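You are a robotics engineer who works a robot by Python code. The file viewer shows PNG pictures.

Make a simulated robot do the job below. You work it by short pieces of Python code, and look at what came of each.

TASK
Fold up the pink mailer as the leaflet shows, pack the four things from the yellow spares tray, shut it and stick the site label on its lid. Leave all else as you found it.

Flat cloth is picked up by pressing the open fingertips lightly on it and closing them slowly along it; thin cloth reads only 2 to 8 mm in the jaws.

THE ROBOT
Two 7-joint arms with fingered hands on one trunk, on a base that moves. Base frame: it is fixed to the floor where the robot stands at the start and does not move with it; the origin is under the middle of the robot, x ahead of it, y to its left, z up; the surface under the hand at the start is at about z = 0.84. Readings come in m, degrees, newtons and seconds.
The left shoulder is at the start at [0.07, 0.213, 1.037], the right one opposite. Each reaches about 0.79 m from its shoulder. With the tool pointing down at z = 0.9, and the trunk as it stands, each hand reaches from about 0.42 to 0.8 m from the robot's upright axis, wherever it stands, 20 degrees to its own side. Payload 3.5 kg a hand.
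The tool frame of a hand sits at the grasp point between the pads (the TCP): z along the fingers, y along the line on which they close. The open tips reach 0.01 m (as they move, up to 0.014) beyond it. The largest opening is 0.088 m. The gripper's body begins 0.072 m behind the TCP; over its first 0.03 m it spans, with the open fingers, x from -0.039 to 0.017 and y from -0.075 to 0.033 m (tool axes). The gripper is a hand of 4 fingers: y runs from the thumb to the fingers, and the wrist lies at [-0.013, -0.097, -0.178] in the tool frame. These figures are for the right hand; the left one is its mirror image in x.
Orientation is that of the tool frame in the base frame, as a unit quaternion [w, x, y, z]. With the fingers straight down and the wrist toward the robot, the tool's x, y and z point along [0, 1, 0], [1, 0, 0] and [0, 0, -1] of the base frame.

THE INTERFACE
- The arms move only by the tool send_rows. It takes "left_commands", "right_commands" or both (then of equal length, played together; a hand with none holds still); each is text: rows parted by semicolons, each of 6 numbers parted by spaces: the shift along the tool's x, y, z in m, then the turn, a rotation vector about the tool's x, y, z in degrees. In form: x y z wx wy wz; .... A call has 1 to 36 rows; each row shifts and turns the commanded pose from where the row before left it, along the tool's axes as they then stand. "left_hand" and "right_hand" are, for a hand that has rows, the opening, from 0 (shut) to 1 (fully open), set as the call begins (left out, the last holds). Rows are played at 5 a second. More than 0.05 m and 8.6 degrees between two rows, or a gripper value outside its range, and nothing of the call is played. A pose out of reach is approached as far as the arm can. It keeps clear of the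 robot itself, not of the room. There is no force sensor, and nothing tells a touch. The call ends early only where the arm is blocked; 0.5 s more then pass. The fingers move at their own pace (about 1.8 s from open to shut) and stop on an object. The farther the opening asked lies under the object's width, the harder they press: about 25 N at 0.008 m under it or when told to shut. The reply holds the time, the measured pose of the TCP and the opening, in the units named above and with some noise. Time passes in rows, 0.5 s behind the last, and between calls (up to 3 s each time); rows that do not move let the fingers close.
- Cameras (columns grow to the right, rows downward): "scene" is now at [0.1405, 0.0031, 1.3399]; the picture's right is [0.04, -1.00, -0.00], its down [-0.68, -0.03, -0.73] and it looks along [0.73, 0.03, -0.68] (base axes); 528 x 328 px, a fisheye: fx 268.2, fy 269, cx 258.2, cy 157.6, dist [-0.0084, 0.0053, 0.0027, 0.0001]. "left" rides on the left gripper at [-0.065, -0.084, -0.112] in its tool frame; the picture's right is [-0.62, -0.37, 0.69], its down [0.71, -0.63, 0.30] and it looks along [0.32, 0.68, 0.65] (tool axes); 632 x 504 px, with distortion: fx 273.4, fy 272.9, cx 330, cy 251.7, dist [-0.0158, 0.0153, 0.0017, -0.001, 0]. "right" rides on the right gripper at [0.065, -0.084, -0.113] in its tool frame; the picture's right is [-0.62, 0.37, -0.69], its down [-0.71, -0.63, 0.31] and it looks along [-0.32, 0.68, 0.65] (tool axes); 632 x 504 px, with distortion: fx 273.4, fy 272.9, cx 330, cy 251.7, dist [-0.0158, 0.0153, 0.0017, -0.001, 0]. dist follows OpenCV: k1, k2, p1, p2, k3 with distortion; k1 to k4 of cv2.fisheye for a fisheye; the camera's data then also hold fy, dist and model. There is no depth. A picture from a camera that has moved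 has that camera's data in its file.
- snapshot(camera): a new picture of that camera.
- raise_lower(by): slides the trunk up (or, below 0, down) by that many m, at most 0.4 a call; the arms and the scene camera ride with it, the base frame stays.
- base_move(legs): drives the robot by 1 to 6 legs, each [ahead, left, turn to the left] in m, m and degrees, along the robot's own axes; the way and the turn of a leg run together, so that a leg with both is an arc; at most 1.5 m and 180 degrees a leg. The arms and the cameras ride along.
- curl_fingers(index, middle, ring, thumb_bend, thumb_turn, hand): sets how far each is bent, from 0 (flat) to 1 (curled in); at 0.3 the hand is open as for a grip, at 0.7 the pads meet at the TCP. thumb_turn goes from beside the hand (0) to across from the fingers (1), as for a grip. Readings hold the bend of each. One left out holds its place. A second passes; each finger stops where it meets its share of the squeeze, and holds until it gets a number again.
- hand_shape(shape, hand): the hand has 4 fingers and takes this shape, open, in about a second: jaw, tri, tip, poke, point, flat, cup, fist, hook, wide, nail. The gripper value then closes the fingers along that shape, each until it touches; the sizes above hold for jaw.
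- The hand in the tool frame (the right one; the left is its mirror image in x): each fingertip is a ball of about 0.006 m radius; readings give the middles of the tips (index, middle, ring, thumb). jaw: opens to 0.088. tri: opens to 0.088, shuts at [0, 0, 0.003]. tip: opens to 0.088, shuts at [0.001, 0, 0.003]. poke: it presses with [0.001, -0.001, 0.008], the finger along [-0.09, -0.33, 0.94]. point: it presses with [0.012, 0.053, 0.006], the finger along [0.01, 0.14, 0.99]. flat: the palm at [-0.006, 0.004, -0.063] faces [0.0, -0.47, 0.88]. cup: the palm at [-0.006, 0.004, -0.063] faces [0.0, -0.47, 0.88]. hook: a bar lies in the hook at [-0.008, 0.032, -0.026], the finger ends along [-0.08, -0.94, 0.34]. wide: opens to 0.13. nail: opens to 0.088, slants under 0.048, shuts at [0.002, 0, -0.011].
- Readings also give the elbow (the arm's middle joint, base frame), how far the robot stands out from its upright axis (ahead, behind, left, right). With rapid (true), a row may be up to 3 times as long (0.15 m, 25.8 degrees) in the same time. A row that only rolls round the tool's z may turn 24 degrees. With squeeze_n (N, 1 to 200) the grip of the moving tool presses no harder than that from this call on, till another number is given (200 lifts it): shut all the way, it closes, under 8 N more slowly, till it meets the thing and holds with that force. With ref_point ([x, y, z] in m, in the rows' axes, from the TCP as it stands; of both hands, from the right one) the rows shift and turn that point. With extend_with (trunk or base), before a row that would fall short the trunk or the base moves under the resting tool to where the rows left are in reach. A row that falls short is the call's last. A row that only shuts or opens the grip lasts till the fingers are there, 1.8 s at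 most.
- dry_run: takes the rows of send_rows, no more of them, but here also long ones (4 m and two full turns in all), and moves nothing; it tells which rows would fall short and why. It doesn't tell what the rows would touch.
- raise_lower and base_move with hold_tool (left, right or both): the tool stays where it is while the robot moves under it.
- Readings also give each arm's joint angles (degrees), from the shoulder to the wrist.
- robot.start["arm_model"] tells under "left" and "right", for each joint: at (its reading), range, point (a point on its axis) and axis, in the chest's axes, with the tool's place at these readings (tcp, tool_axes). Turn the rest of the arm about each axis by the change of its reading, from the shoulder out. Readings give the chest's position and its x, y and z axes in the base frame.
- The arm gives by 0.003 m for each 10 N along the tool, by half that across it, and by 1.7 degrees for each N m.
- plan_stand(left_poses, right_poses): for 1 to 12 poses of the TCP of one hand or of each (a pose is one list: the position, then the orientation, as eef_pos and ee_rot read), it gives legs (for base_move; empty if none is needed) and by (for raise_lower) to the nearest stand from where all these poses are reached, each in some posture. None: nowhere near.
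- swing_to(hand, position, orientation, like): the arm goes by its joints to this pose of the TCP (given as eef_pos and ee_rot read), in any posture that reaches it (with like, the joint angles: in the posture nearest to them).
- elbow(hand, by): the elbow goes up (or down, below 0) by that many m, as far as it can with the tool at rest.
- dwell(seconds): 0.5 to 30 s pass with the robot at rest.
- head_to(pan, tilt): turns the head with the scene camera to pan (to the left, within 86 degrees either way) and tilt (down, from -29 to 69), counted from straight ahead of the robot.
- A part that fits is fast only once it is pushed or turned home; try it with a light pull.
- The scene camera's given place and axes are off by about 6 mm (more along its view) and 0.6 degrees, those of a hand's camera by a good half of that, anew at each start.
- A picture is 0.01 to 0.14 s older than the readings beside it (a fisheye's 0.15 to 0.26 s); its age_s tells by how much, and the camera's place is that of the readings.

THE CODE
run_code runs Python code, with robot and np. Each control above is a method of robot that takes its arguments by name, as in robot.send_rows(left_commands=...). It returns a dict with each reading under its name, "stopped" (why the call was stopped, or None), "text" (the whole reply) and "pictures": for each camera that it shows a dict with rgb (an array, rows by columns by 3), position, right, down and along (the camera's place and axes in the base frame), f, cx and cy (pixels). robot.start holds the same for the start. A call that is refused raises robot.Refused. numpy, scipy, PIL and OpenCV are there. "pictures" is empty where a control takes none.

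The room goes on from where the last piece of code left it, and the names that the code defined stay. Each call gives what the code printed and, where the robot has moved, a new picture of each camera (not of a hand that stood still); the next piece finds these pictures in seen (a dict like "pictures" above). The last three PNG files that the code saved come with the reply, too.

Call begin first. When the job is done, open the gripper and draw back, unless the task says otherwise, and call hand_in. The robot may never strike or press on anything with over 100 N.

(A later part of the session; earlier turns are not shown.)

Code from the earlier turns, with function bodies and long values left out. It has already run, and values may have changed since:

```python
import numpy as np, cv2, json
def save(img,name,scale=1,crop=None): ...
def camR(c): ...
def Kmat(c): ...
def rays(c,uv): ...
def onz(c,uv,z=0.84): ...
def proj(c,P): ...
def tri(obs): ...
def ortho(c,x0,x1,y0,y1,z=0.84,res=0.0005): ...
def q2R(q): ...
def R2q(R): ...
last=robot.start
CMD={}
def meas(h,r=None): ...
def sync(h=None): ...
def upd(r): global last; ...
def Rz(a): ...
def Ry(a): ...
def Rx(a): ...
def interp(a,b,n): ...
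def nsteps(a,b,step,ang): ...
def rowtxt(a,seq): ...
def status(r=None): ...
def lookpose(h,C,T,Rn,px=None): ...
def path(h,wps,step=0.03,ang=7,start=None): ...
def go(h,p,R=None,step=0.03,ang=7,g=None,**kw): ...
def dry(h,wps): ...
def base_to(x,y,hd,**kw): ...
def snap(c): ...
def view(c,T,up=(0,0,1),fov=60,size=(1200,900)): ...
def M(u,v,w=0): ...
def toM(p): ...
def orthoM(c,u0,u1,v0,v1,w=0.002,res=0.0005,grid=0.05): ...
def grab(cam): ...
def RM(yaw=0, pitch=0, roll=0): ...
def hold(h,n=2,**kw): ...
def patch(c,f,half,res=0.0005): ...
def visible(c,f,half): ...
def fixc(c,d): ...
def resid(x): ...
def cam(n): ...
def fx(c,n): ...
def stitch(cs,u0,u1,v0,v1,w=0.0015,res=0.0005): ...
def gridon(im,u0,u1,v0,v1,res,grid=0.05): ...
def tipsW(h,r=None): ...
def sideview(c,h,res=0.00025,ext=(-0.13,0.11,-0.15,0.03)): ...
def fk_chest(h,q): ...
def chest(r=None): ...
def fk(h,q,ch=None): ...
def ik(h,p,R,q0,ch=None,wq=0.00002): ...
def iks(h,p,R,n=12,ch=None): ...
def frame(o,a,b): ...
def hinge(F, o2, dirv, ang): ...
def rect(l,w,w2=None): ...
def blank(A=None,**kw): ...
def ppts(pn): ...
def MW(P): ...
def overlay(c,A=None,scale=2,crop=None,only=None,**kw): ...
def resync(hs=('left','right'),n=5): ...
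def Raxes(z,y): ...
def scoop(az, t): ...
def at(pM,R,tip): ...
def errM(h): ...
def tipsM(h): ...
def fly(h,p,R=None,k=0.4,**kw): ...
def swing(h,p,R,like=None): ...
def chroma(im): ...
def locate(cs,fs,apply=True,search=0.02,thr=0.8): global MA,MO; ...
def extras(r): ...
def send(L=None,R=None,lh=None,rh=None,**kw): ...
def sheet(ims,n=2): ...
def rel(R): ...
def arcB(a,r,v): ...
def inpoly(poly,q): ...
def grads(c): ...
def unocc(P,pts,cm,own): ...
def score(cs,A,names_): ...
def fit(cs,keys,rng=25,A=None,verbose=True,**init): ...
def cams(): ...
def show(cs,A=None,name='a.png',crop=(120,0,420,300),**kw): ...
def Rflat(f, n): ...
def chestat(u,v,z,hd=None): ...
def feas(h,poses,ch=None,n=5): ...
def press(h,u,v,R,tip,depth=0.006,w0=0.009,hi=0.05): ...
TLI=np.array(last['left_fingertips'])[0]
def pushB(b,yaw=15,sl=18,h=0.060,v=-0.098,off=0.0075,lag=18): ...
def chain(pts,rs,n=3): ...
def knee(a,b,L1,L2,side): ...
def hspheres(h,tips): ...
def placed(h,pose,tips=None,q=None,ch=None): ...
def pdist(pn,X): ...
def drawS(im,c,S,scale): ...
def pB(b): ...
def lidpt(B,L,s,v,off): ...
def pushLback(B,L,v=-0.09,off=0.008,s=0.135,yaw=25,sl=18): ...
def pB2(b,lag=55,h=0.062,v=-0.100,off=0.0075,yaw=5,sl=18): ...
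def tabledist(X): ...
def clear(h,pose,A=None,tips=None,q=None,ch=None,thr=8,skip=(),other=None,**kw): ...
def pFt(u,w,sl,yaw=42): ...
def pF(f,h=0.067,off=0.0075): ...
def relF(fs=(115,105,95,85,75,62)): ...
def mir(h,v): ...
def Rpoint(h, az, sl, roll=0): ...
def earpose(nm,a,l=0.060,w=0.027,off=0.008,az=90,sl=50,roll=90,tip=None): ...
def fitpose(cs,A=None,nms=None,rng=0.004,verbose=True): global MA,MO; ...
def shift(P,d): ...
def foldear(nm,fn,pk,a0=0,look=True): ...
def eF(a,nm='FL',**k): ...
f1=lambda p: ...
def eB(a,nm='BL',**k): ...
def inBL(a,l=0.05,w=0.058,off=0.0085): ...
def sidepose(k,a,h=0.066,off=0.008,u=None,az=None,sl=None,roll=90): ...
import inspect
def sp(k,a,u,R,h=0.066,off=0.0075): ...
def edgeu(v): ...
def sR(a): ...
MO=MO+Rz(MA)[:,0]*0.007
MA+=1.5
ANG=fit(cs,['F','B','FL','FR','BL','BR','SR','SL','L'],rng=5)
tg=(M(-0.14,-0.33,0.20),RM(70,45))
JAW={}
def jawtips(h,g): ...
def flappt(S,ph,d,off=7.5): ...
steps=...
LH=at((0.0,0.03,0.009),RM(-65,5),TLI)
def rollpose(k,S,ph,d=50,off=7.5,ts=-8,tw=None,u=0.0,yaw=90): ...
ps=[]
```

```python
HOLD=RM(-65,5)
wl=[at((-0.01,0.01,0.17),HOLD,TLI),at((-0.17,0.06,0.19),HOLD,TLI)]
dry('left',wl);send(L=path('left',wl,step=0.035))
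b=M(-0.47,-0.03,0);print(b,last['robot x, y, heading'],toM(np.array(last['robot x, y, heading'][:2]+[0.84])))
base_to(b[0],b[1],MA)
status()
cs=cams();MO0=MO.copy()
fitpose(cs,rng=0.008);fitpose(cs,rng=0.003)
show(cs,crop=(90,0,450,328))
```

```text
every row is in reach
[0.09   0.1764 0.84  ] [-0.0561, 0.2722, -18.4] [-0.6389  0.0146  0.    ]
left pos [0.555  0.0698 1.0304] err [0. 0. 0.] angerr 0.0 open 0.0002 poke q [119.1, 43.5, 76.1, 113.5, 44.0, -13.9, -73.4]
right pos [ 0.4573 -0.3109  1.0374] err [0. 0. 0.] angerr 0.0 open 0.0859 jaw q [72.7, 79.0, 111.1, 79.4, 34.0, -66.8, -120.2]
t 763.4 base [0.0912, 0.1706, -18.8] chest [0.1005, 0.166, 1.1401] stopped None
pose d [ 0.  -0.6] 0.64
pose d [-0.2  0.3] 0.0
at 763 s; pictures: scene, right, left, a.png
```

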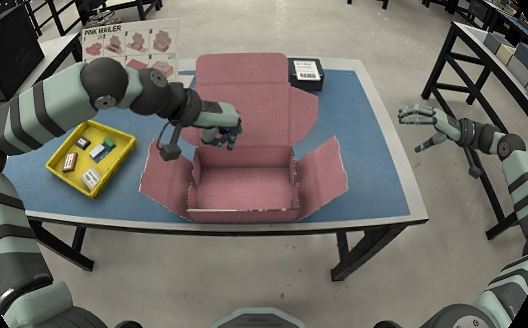

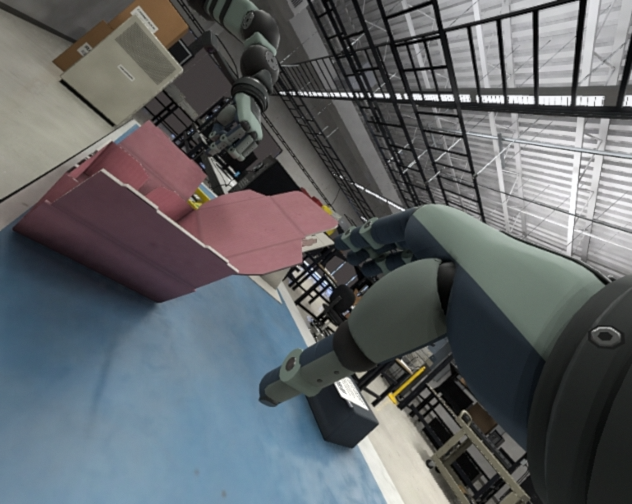

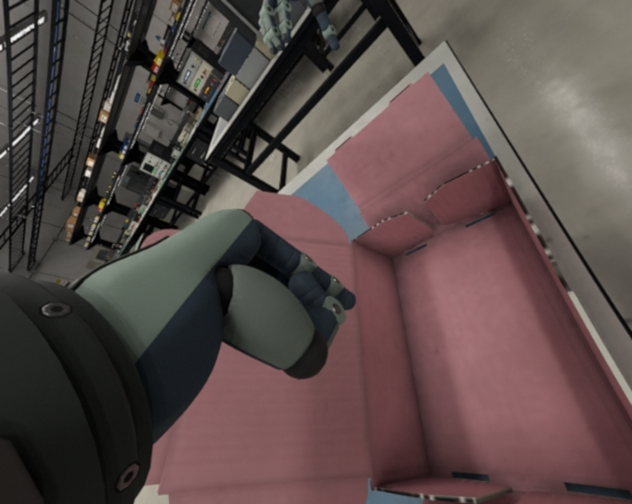

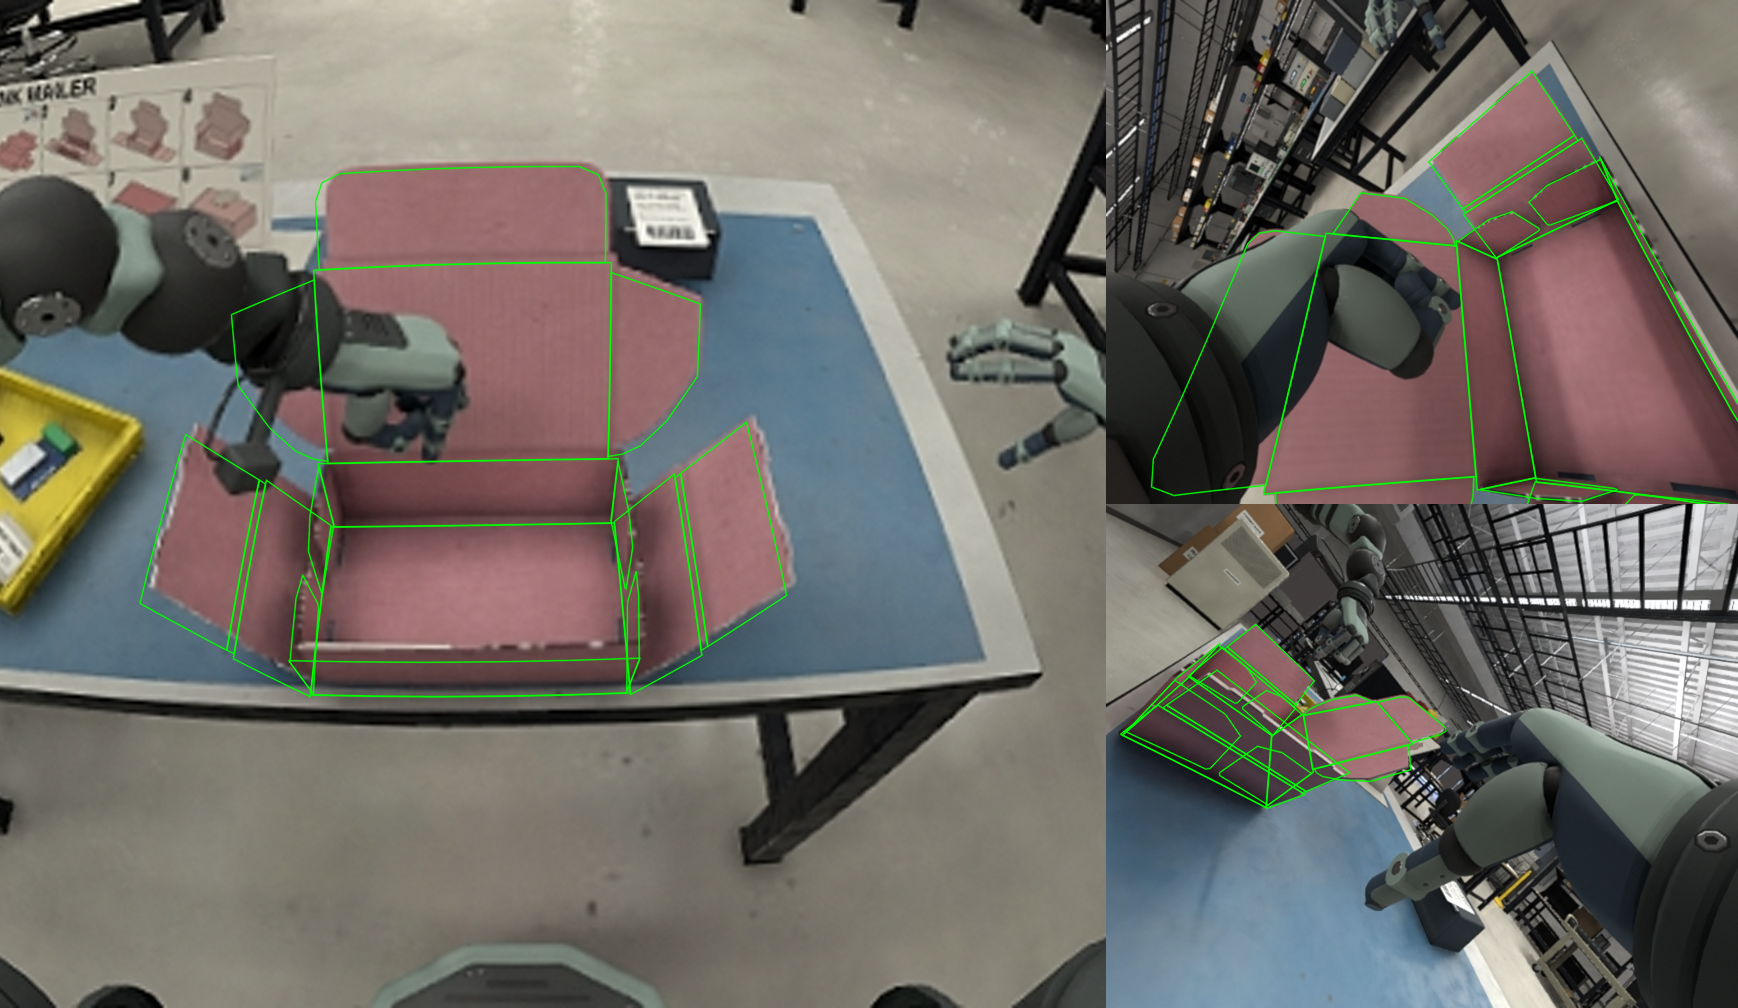

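```python
upd(robot.dwell(seconds=1.5));sync()
cs=cams()
fitpose(cs[:1],rng=0.012);fitpose(cs,rng=0.004)
print(((MO-MO0)@Rz(MA)*1000).round(1),MA)
show(cs,crop=(90,0,450,328));status()
```

```text
pose d [-2.  1.] 0.0
pose d [ 0.7 -3. ] -0.21
[-1.6 -2.4  0. ] -18.03286107423881
left pos [0.5535 0.0733 1.0305] err [0. 0. 0.] angerr 0.0 open 0.0002 poke q [118.9, 43.2, 76.0, 112.9, 43.9, -14.1, -73.6]
right pos [ 0.454  -0.3087  1.0395] err [0. 0. 0.] angerr 0.0 open 0.0859 jaw q [73.0, 78.5, 110.6, 78.7, 34.3, -66.9, -120.6]
t 764.9 base [0.0912, 0.1706, -18.8] chest [0.095, 0.1682, 1.1394] stopped None
at 765 s; pictures: scene, right, a.png
```

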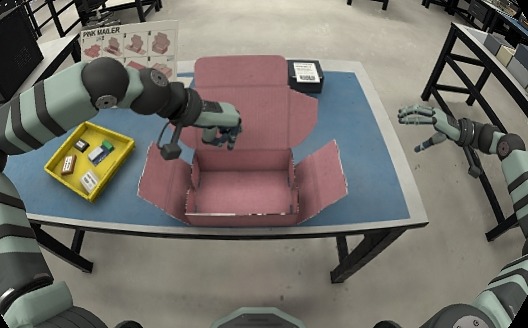

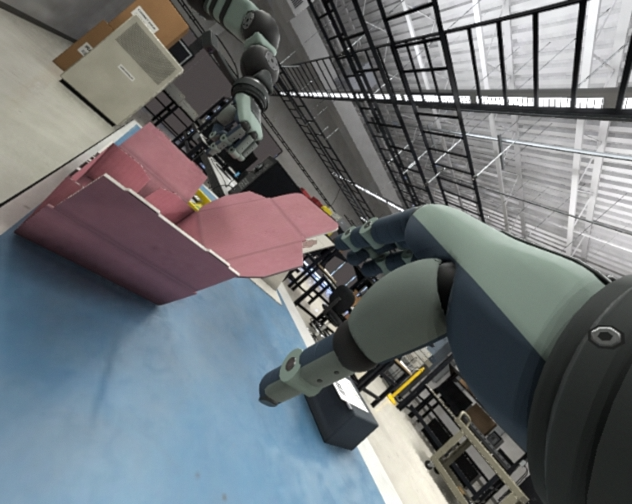

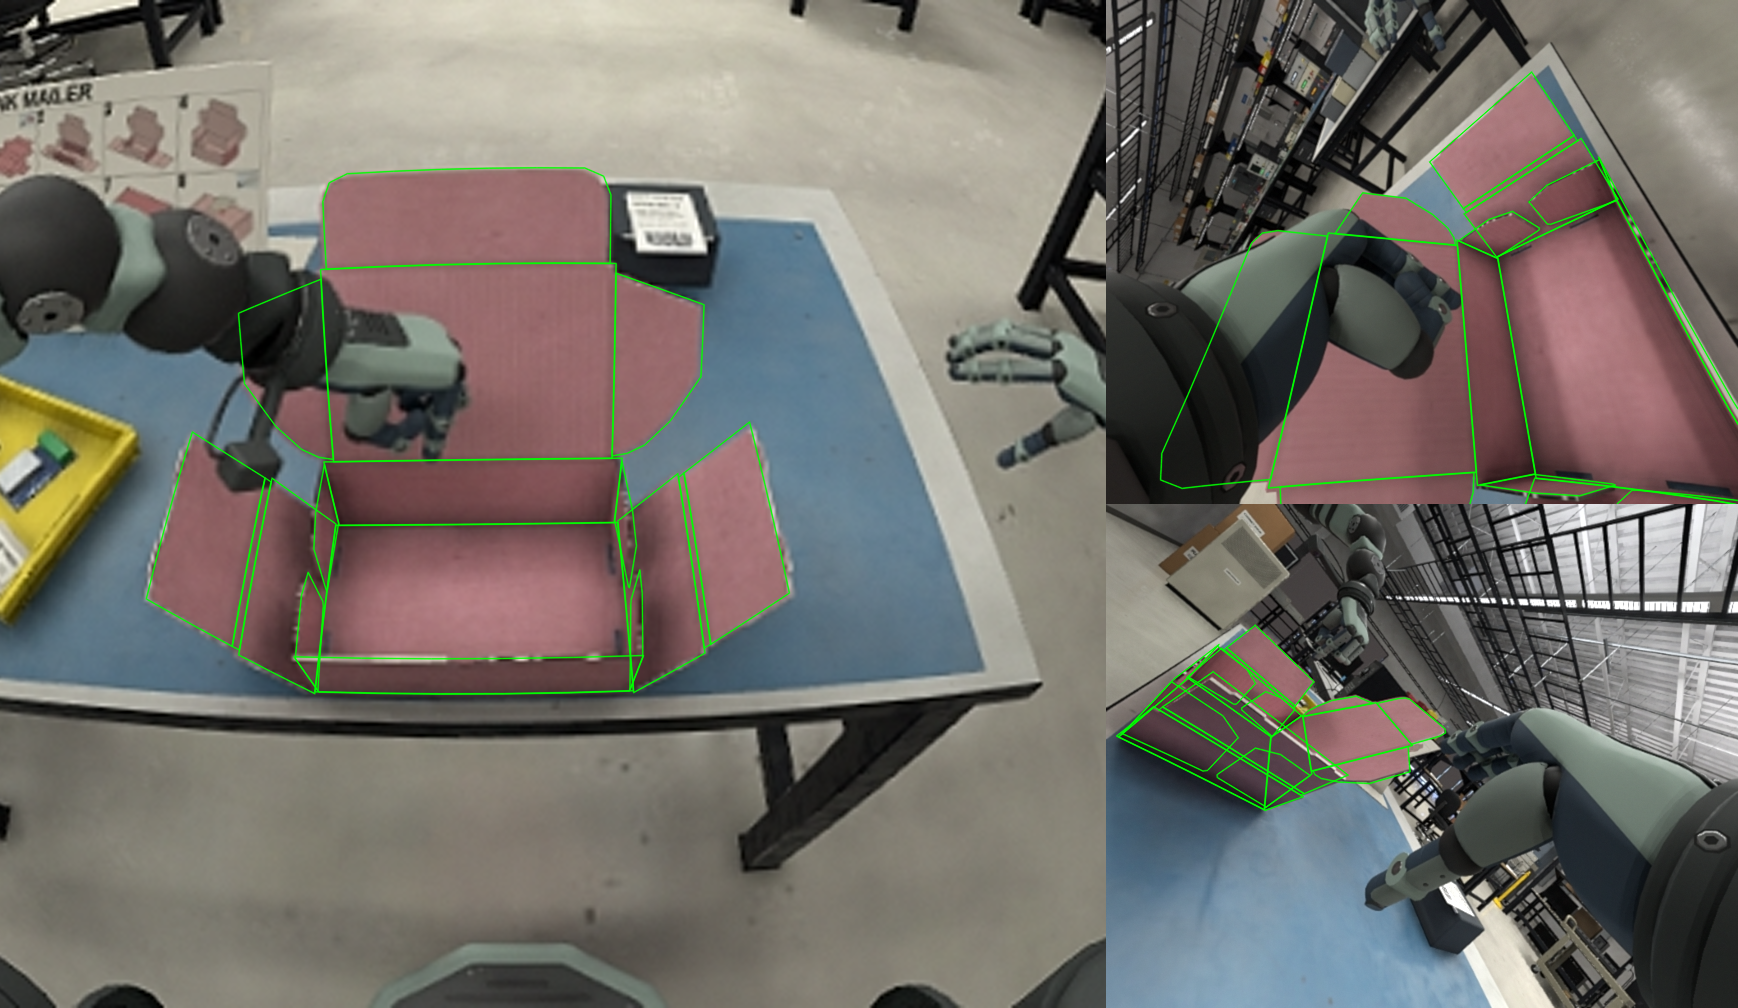

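```python
HOLD=RM(-65,5)
press('left',0.0,0.03,HOLD,TLI,depth=0.006,hi=0.08)
ps=[rollpose('R',S,ph,off=off)[0] for S,ph,off in steps]
dry('right',ps)
p,g,pi=rollpose('R',56,0,off=25)
q=ik('right',*p,np.array(last['right_joint angles']))[0];print(np.round(q),clear('right',p,tips=jawtips('right',g),q=q,thr=40))
```

```text
press left [ 0.5 -2.3  5.1] [ 0.2 29.2  7.6]
every row is in reach
[  60.   62.  102.   76.   25.  -74. -134.] middle/IR:16 ring/IR:16 index/IR:18 thumb/table:28
at 769 s; pictures: scene, left
```

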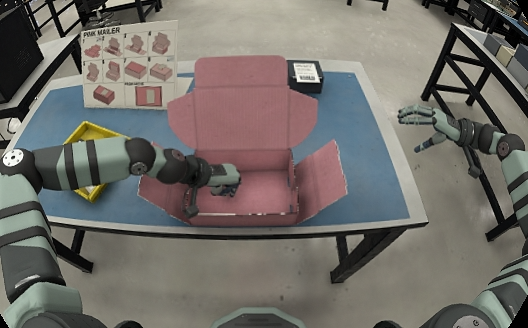

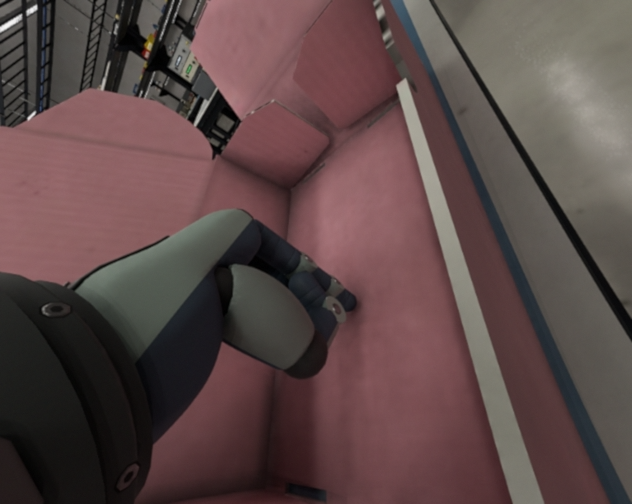

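```python
p,g,pi=rollpose('R',56,0,off=25)
fly('right',*shift(p,(0,-0.04,0.01)),g=g)
fly('right',*p);print(errM('right'),last['right_opening'])
def rollto(k,lst,step=0.006,**kw):
    h='right' if k=='R' else 'left'
    seq=[rollpose(k,*a,**kw) for a in lst]
    rows=path(h,[s[0] for s in seq],step=step,ang=3)
    if h=='right': send(R=rows,rh=seq[-1][1])
    else: send(L=rows,lh=seq[-1][1])
    print(lst[-1],'g %.2f'%seq[-1][1],'open',last[h+'_opening'],'err',errM(h),'tips',tipsM(h)[[1,3]].tolist())
rollto('R',[(56,0),(67,10),(78,20),(90,30),(90,45),(90,60)])
cs=cams()
A=fit(cs,['IR','PR','SR'],rng=15,SR=89,PR=30,IR=30)
show(cs,A,crop=(150,90,400,260))
```

```text
[ 0.5 -0.2  0.1] 0.0698
(90, 60) g 0.81 open 0.072 err [-0.3  0.4  1.5] tips [[3.2, -79.4, 120.1], [-5.1, -131.1, 53.7]]
{'IR': 24.5, 'PR': 30.0, 'SR': 93.0}
at 778 s; pictures: scene, right
```

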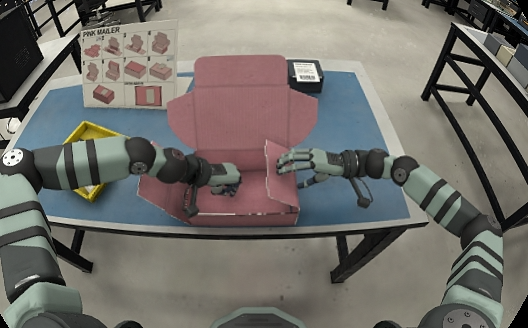

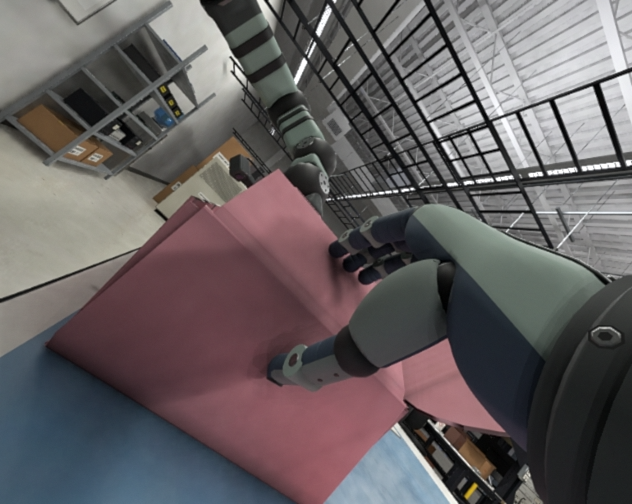

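```python
def show(cs,A=None,name='a.png',crop=(150,70,400,260),**kw):
    a=overlay(cs[0],A,scale=4,crop=crop,**kw)
    o=np.hstack([overlay(c,A,scale=1,**kw) for c in cs[1:3]]);a=cv2.resize(a,(o.shape[1],int(a.shape[0]*o.shape[1]/a.shape[1])));save(np.vstack([a,o]),name)
show(cs,A,'b.png')
save(cs[1]['rgb'],'l.png',1.5)
```

```text
at 778 s; pictures: b.png, l.png
```

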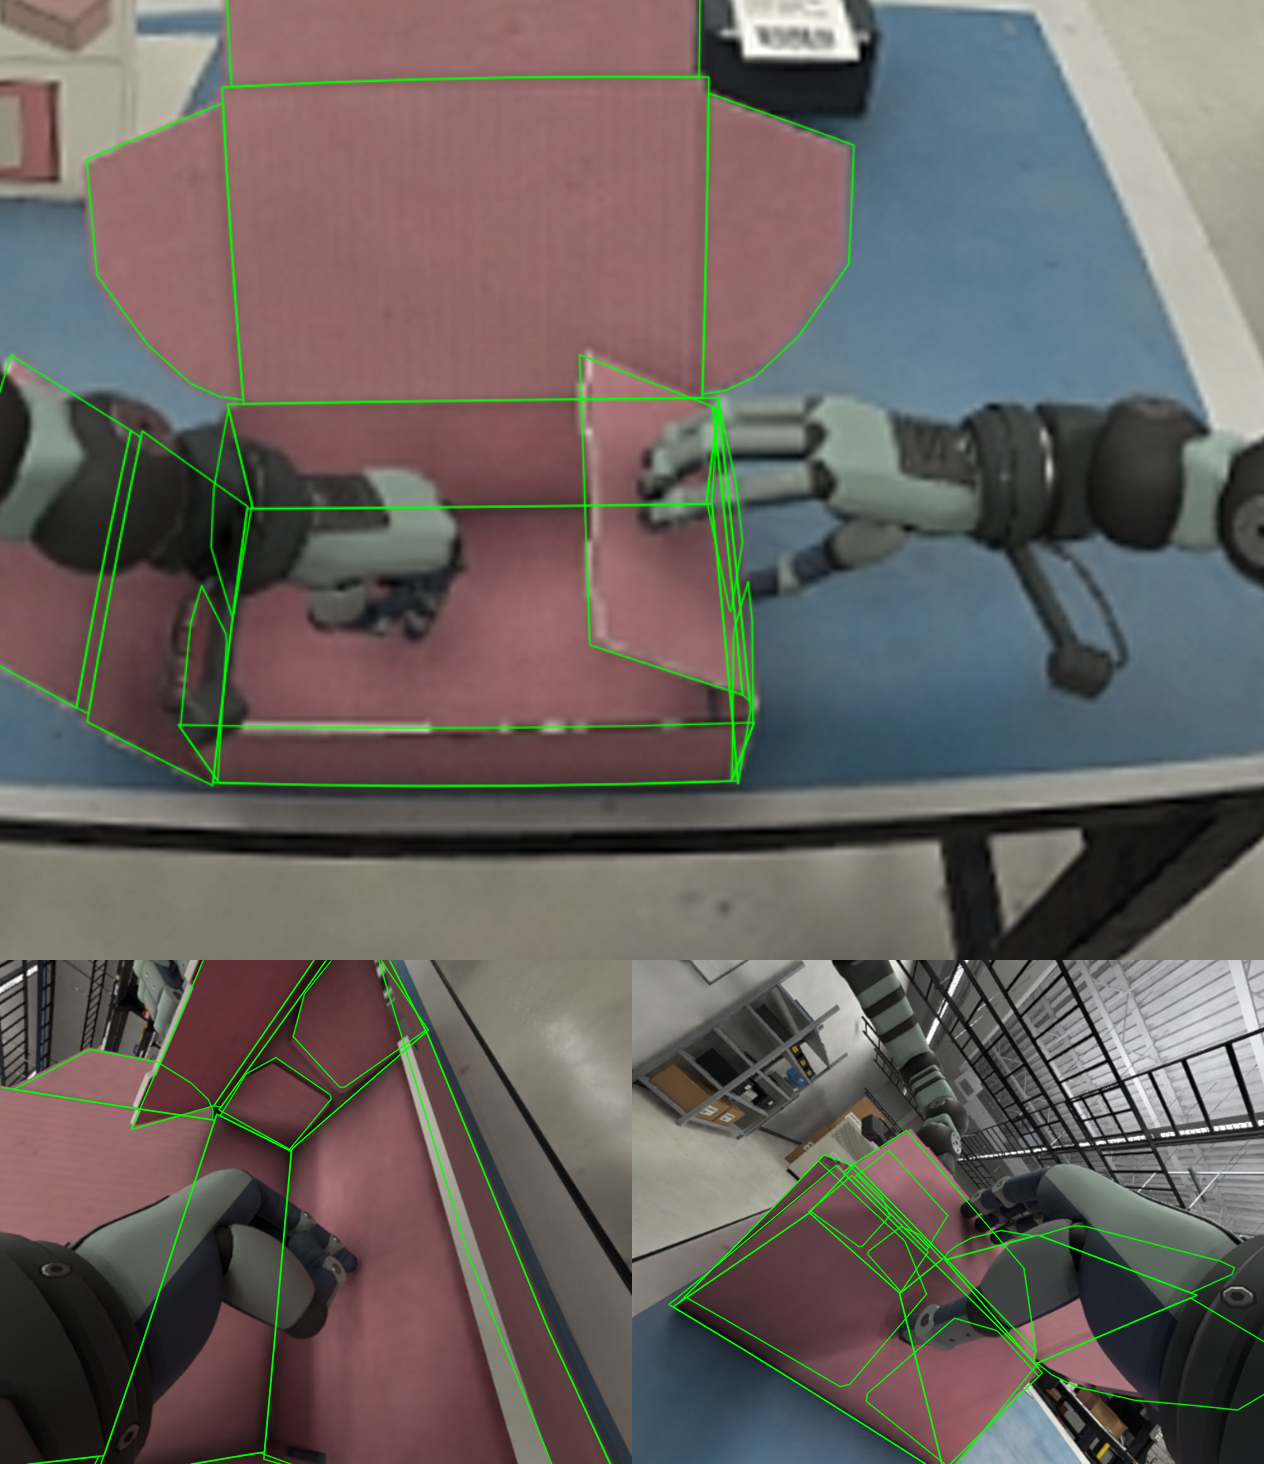

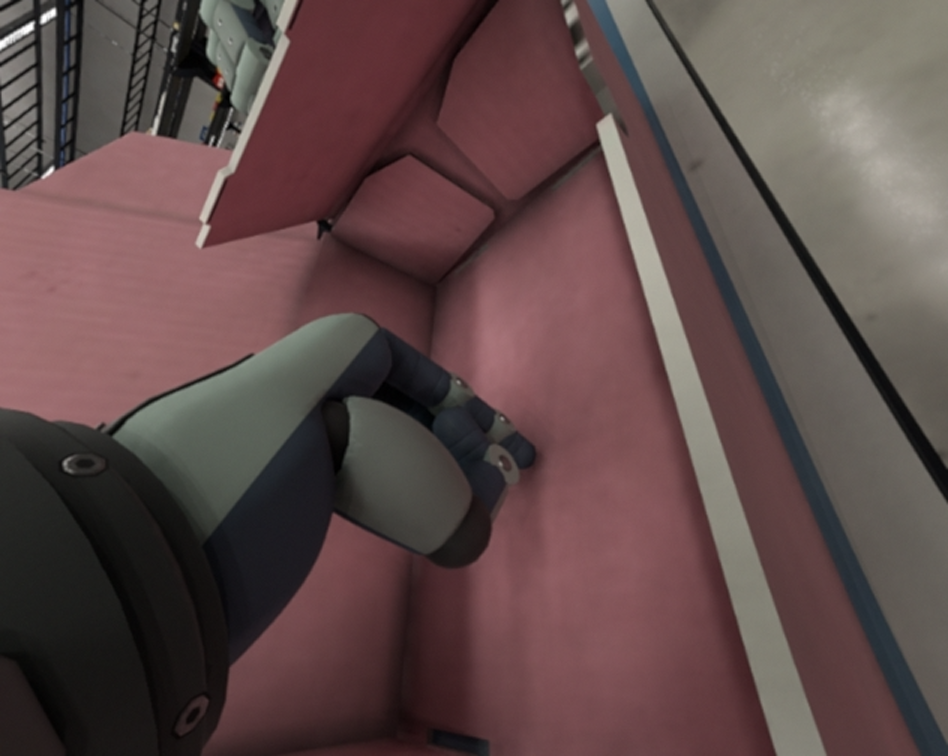

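```python
for ph in (75,90,105,120):
    rollto('R',[(90,ph-7.5),(90,ph)])
cs=cams()
A=fit(cs,['IR','PR','SR'],rng=12,SR=89,PR=60,IR=60)
show(cs,A,'b.png')
```

```text
(90, 75) g 0.78 open 0.0662 err [ 0.2 -2.2  1.5] tips [[3.8, -75.3, 107.3], [-4.8, -129.6, 54.6]]
(90, 90) g 0.74 open 0.0649 err [-0.6  2.7  2.2] tips [[3.6, -66.5, 93.7], [-6.5, -128.6, 48.4]]
(90, 105) g 0.68 open 0.0594 err [-0.3  2.2  2.1] tips [[3.1, -65.7, 80.1], [-5.2, -127.2, 48.6]]
(90, 120) g 0.60 open 0.0496 err [-0.1  1.1  2.4] tips [[4.1, -70.8, 66.0], [-5.4, -128.8, 44.7]]
{'IR': 56.0, 'PR': 61.0, 'SR': 93.0}
at 783 s; pictures: scene, right, left, b.png
```

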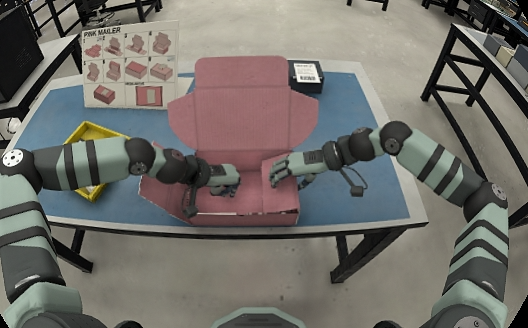

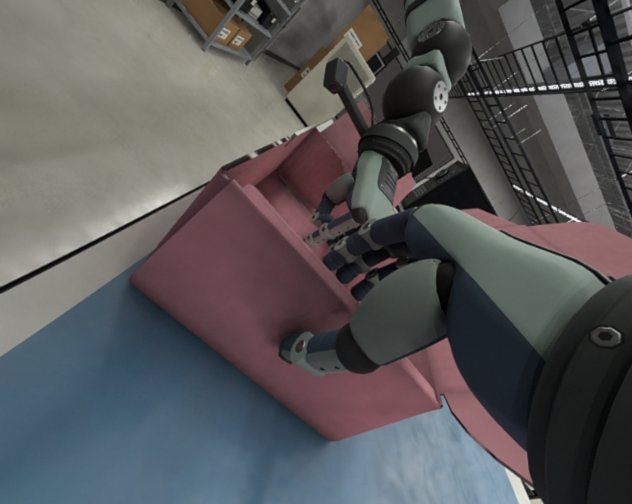

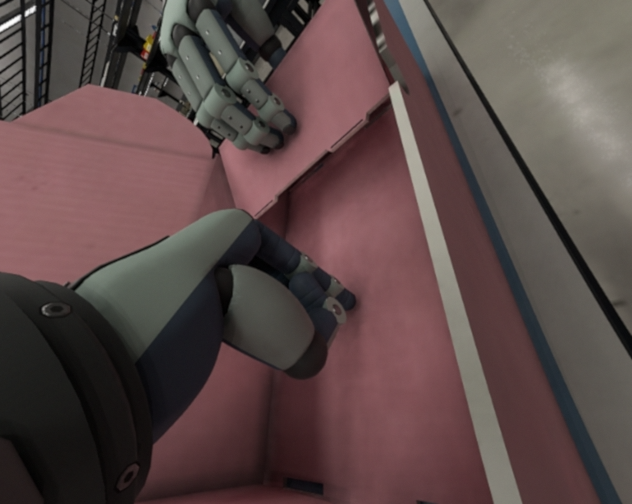

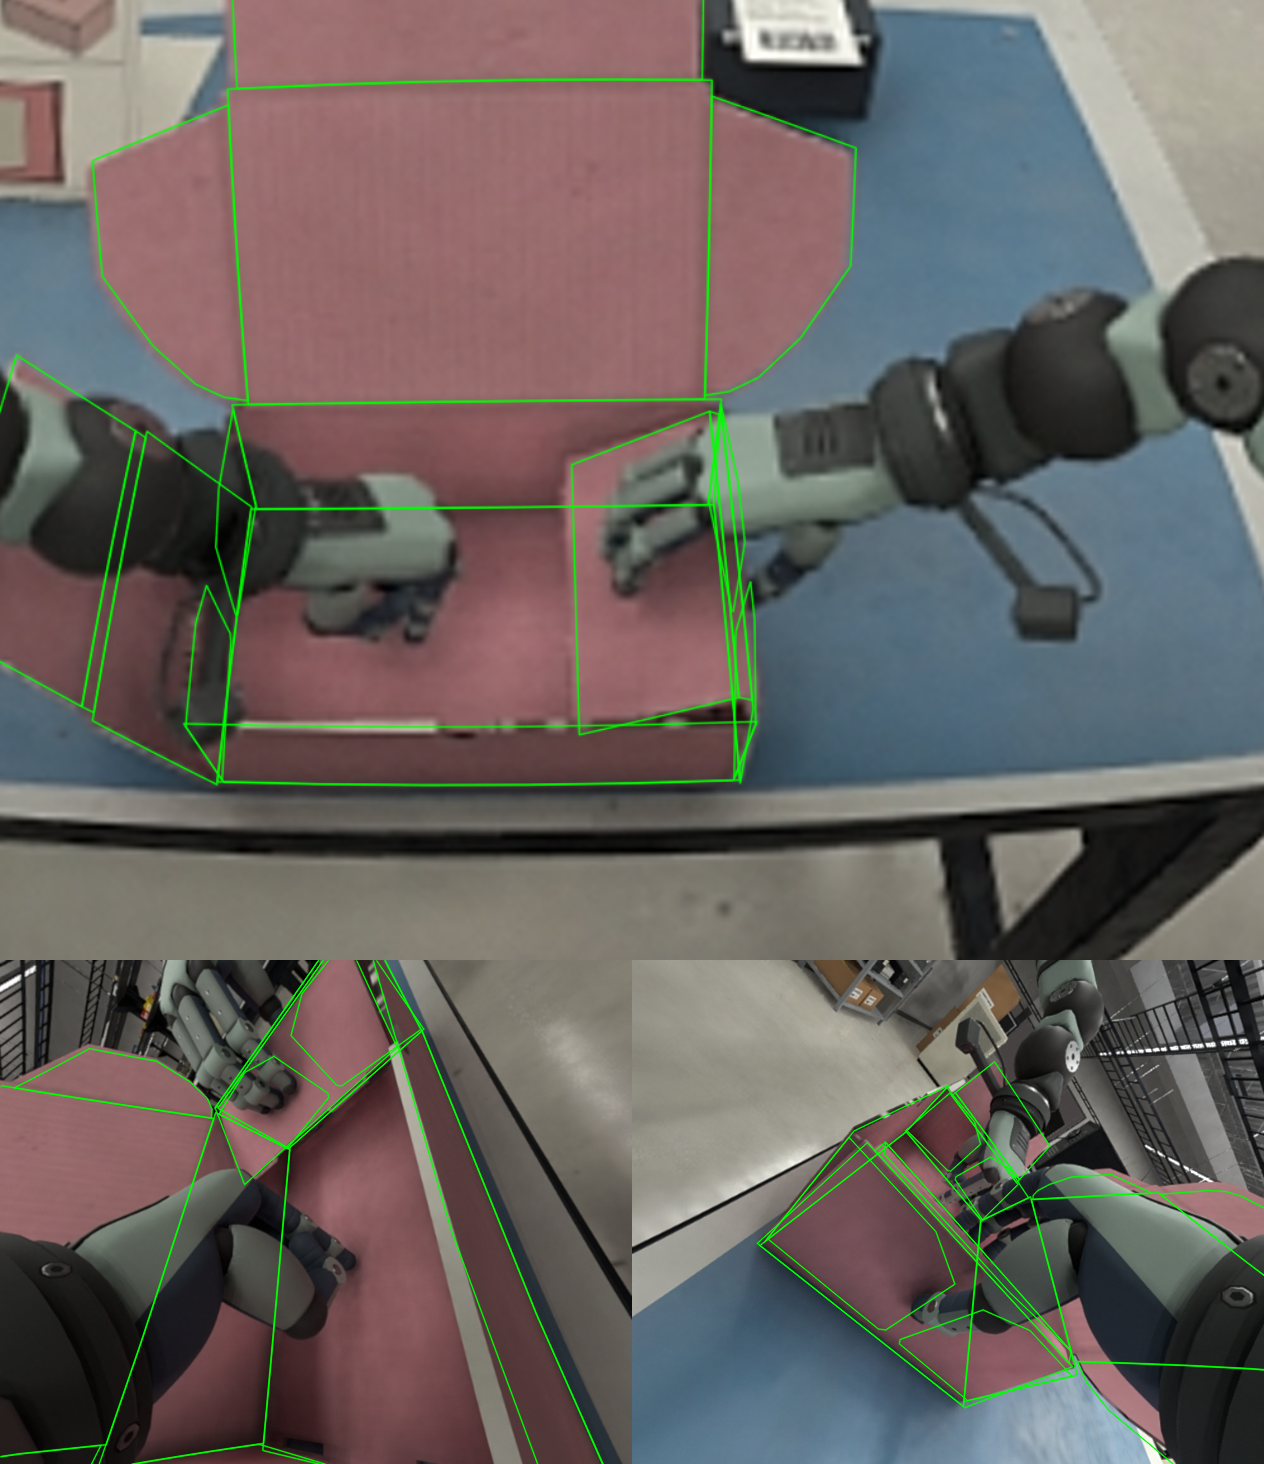

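```python
fitpose(cs,A={**ANG,'SR':90,'PR':60,'IR':58},rng=0.004,nms=['F','B','SL','IL','L','WL','WR','base','SR'])
for ph in (135,150,163):
    rollto('R',[(90,ph-7),(90,ph)])
cs=cams()
A=fit(cs,['IR','PR','SR'],rng=10,SR=90,PR=82,IR=80)
show(cs,A,'b.png');save(cs[1]['rgb'],'l.png',3,(170,0,450,260))
```

```text
pose d [0. 3.] 0.21
(90, 135) g 0.51 open 0.0437 err [-1.9  0.5  4.1] tips [[2.5, -75.0, 56.9], [-6.9, -131.5, 44.1]]
(90, 150) g 0.39 open 0.0365 err [-0.4  2.2  2.4] tips [[3.6, -82.5, 44.6], [-5.8, -130.0, 39.2]]
(90, 163) g 0.28 open 0.024 err [-0.1 -1.7  4.8] tips [[3.8, -99.7, 42.1], [-5.1, -131.1, 40.6]]
{'IR': 69.5, 'PR': 86.0, 'SR': 88.5}
at 787 s; pictures: scene, right, b.png, l.png
```

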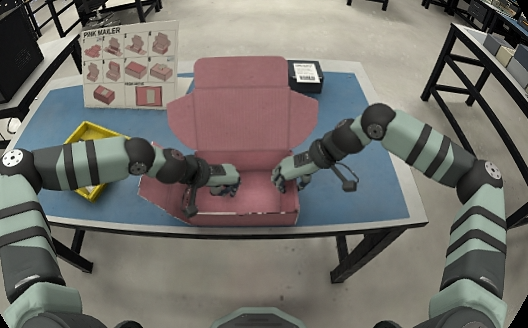

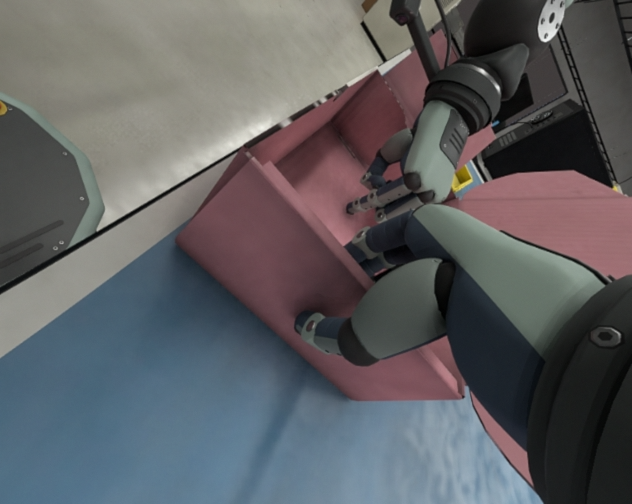

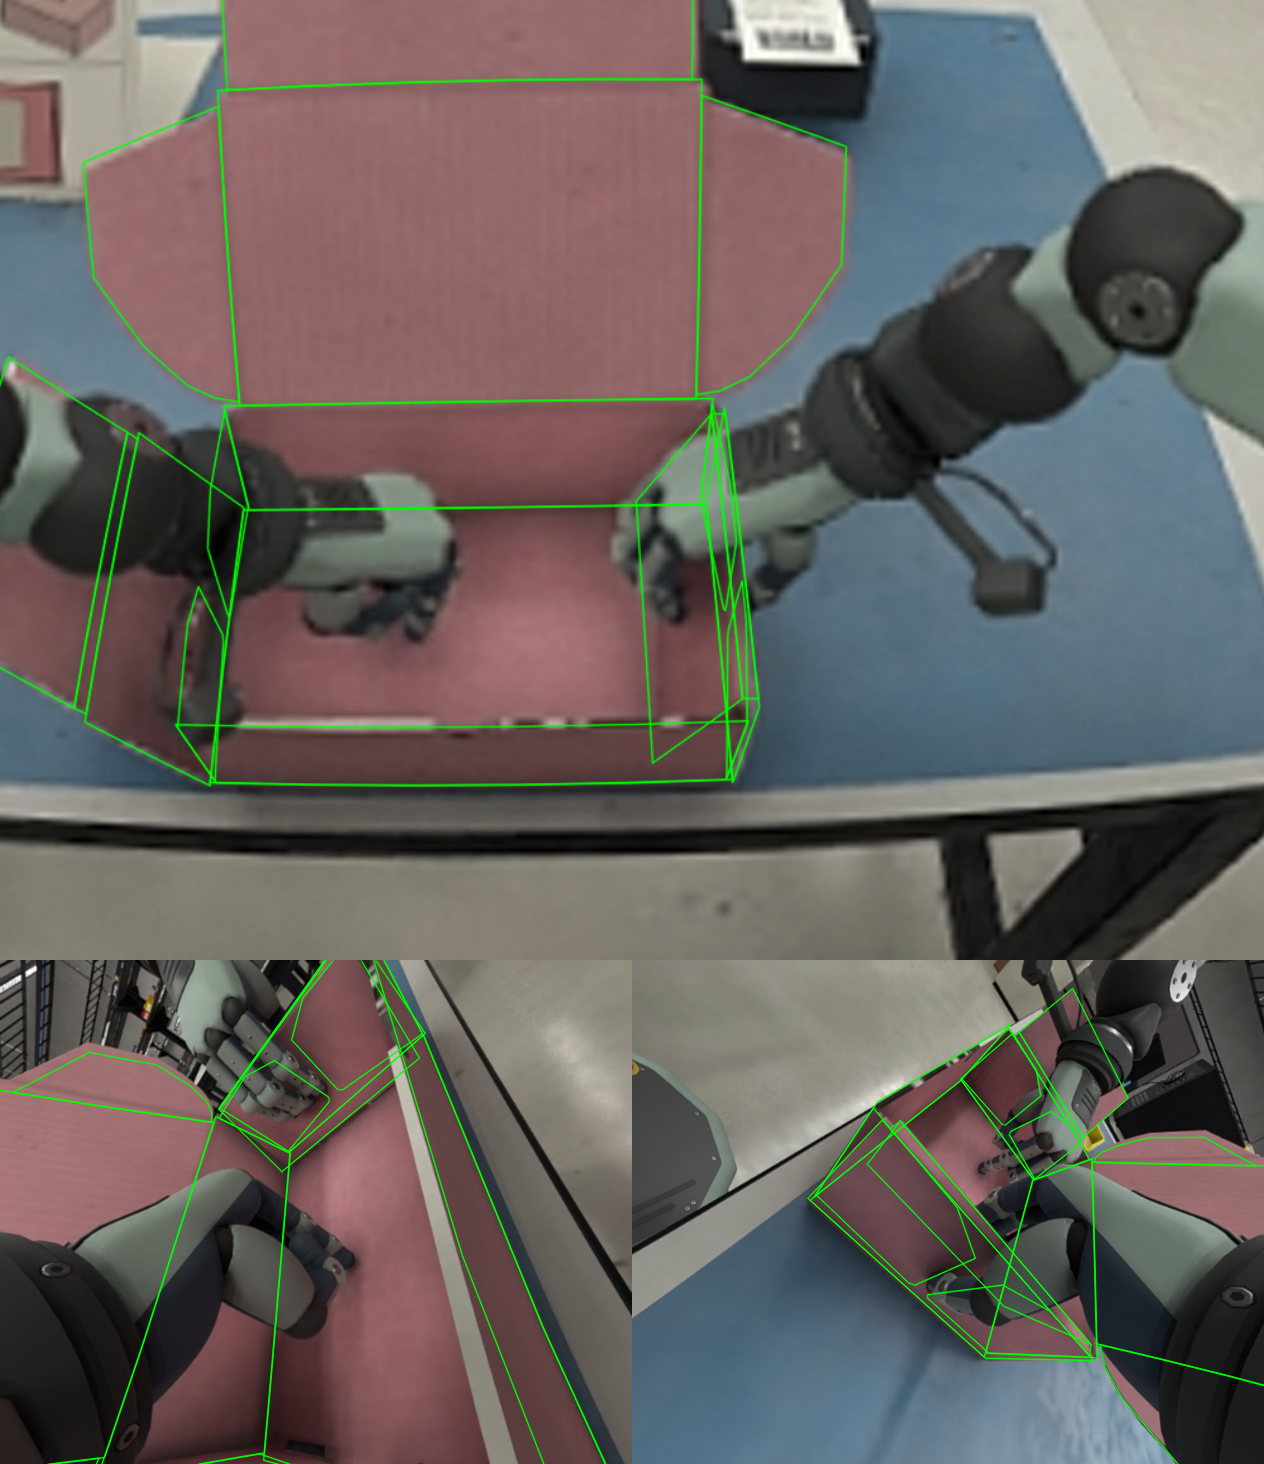

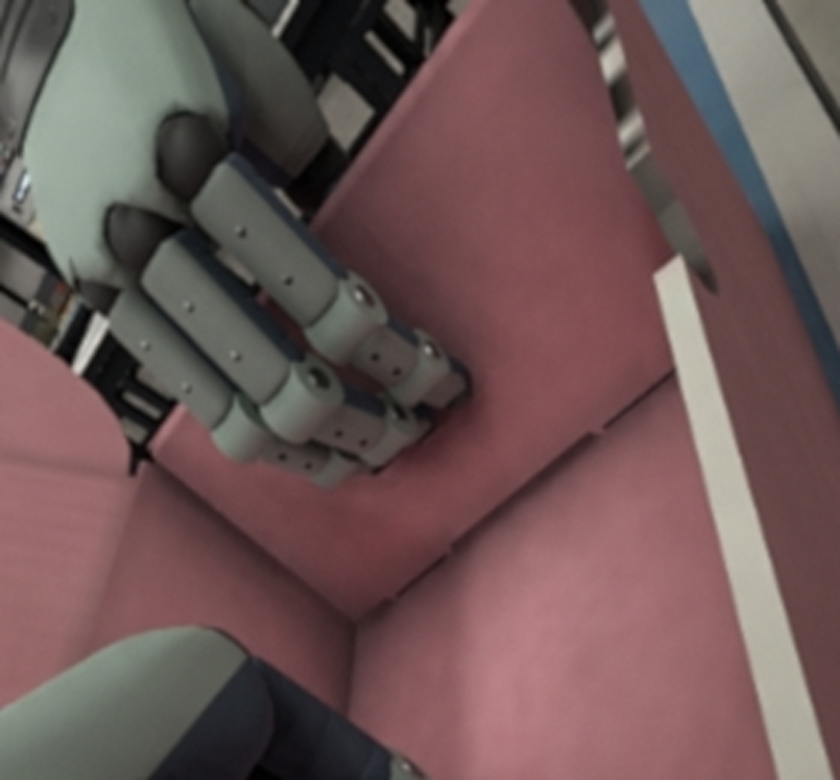

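```python
for ph in (170,176):
    rollto('R',[(90,ph)],step=0.002)
send(R=[CMD['right']]*3)
print(last['right_opening'],errM('right'),tipsM('right').tolist())
cs=cams()
save(np.hstack([cv2.resize(cs[1]['rgb'][0:260,170:450],None,fx=3,fy=3,interpolation=cv2.INTER_CUBIC),cv2.resize(cs[2]['rgb'][130:390,160:440],None,fx=3,fy=3,interpolation=cv2.INTER_CUBIC)]),'l.png')
```

```text
(90, 170) g 0.21 open 0.024 err [0.2 2.2 4.8] tips [[3.4, -97.8, 38.9], [-4.7, -130.0, 38.9]]
(90, 176) g 0.16 open 0.0187 err [0.2 1.7 7.1] tips [[3.3, -102.8, 39.0], [-4.9, -131.0, 38.4]]
0.0196 [0.5 1.9 6.9] [[-9.9, -102.5, 37.6], [3.5, -102.6, 38.7], [17.8, -102.6, 41.0], [-4.6, -131.2, 38.9]]
at 790 s; pictures: scene, right, l.png
```

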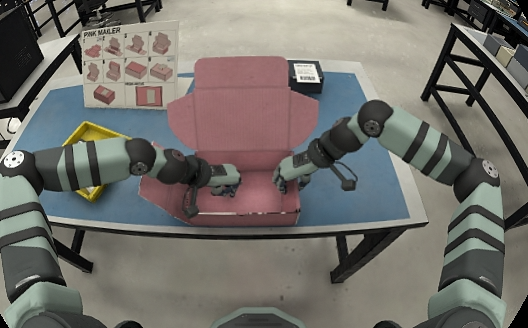

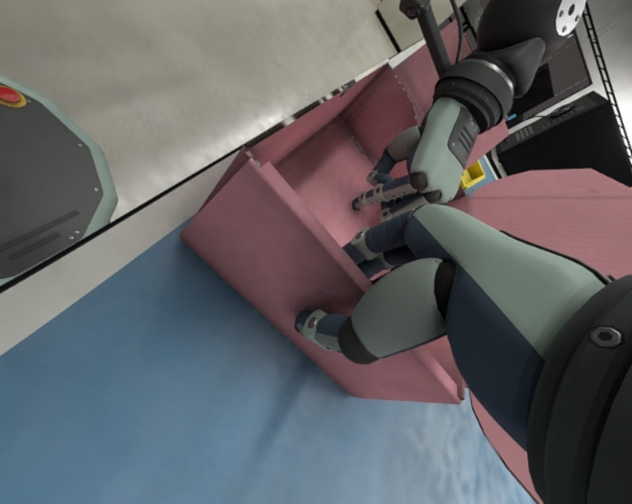

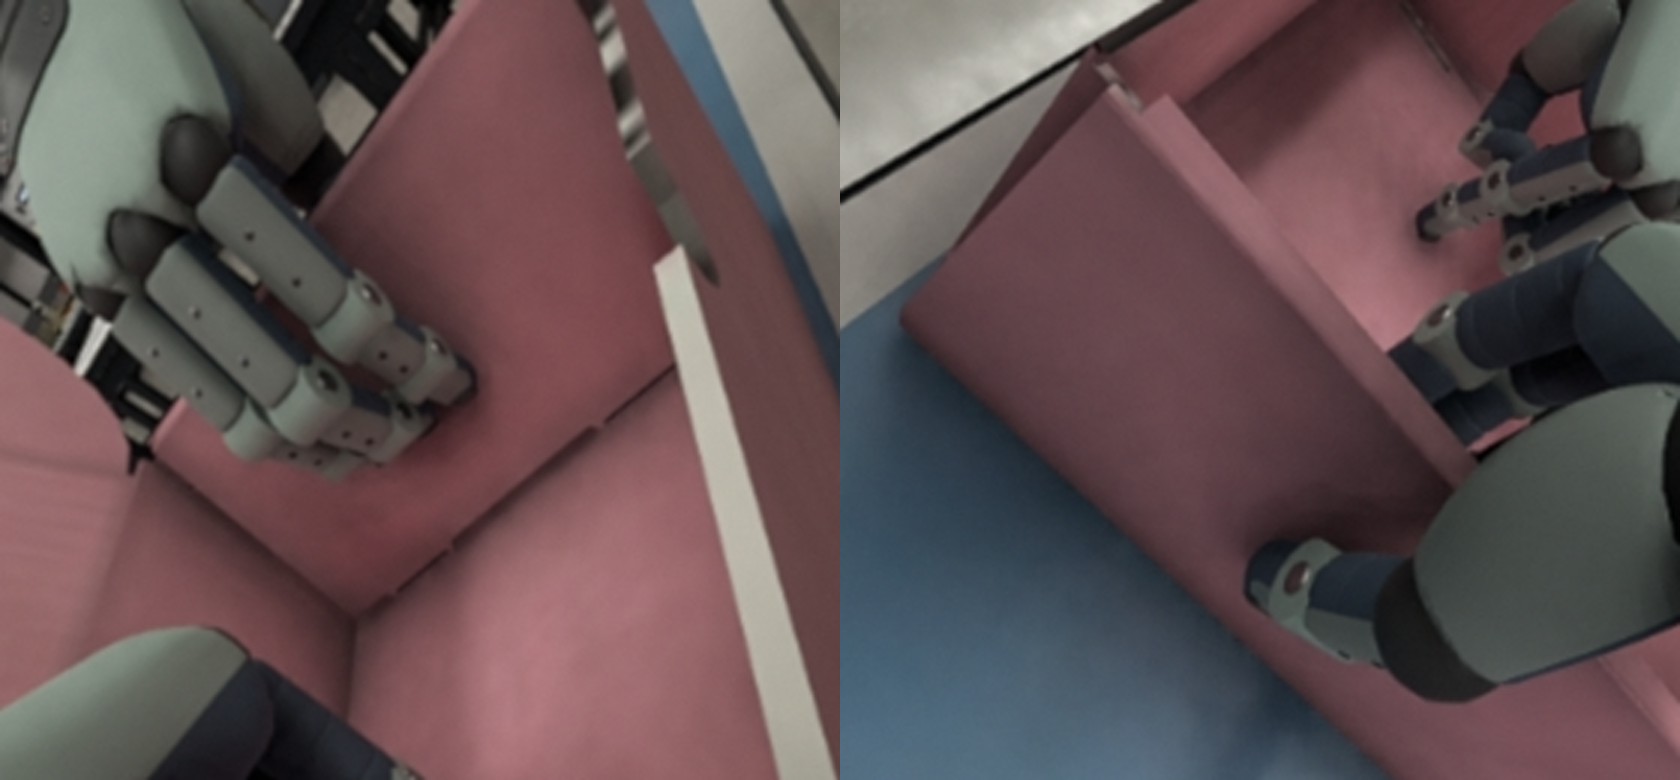

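```python
go('right',*shift(CMD['right'],(0,0.0,0.007)),step=0.003)
print(last['right_opening'],errM('right'),tipsM('right').tolist())
go('right',*shift(CMD['right'],(0,-0.002,0.0)),g=0.06)
send(R=[CMD['right']]*4)
print(last['right_opening'],errM('right'),tipsM('right').tolist())
def peek(cl=(170,0,450,260),cr=(160,130,440,390),name='l.png'):
    cs=cams()
    save(np.hstack([cv2.resize(c['rgb'][b[1]:b[3],b[0]:b[2]],None,fx=3,fy=3,interpolation=cv2.INTER_CUBIC) for c,b in ((cs[1],cl),(cs[2],cr))]),name);return cs
cs=peek()
```

```text
0.0194 [0.3 2.5 0.3] [[-10.1, -101.9, 38.0], [3.3, -102.0, 39.0], [17.6, -102.0, 41.2], [-5.5, -129.8, 39.5]]
0.0127 [0.4 1.9 0.6] [[-13.2, -108.1, 38.2], [3.2, -107.5, 40.6], [16.1, -107.7, 42.8], [-6.3, -130.6, 39.4]]
at 794 s; pictures: scene, right, l.png
```

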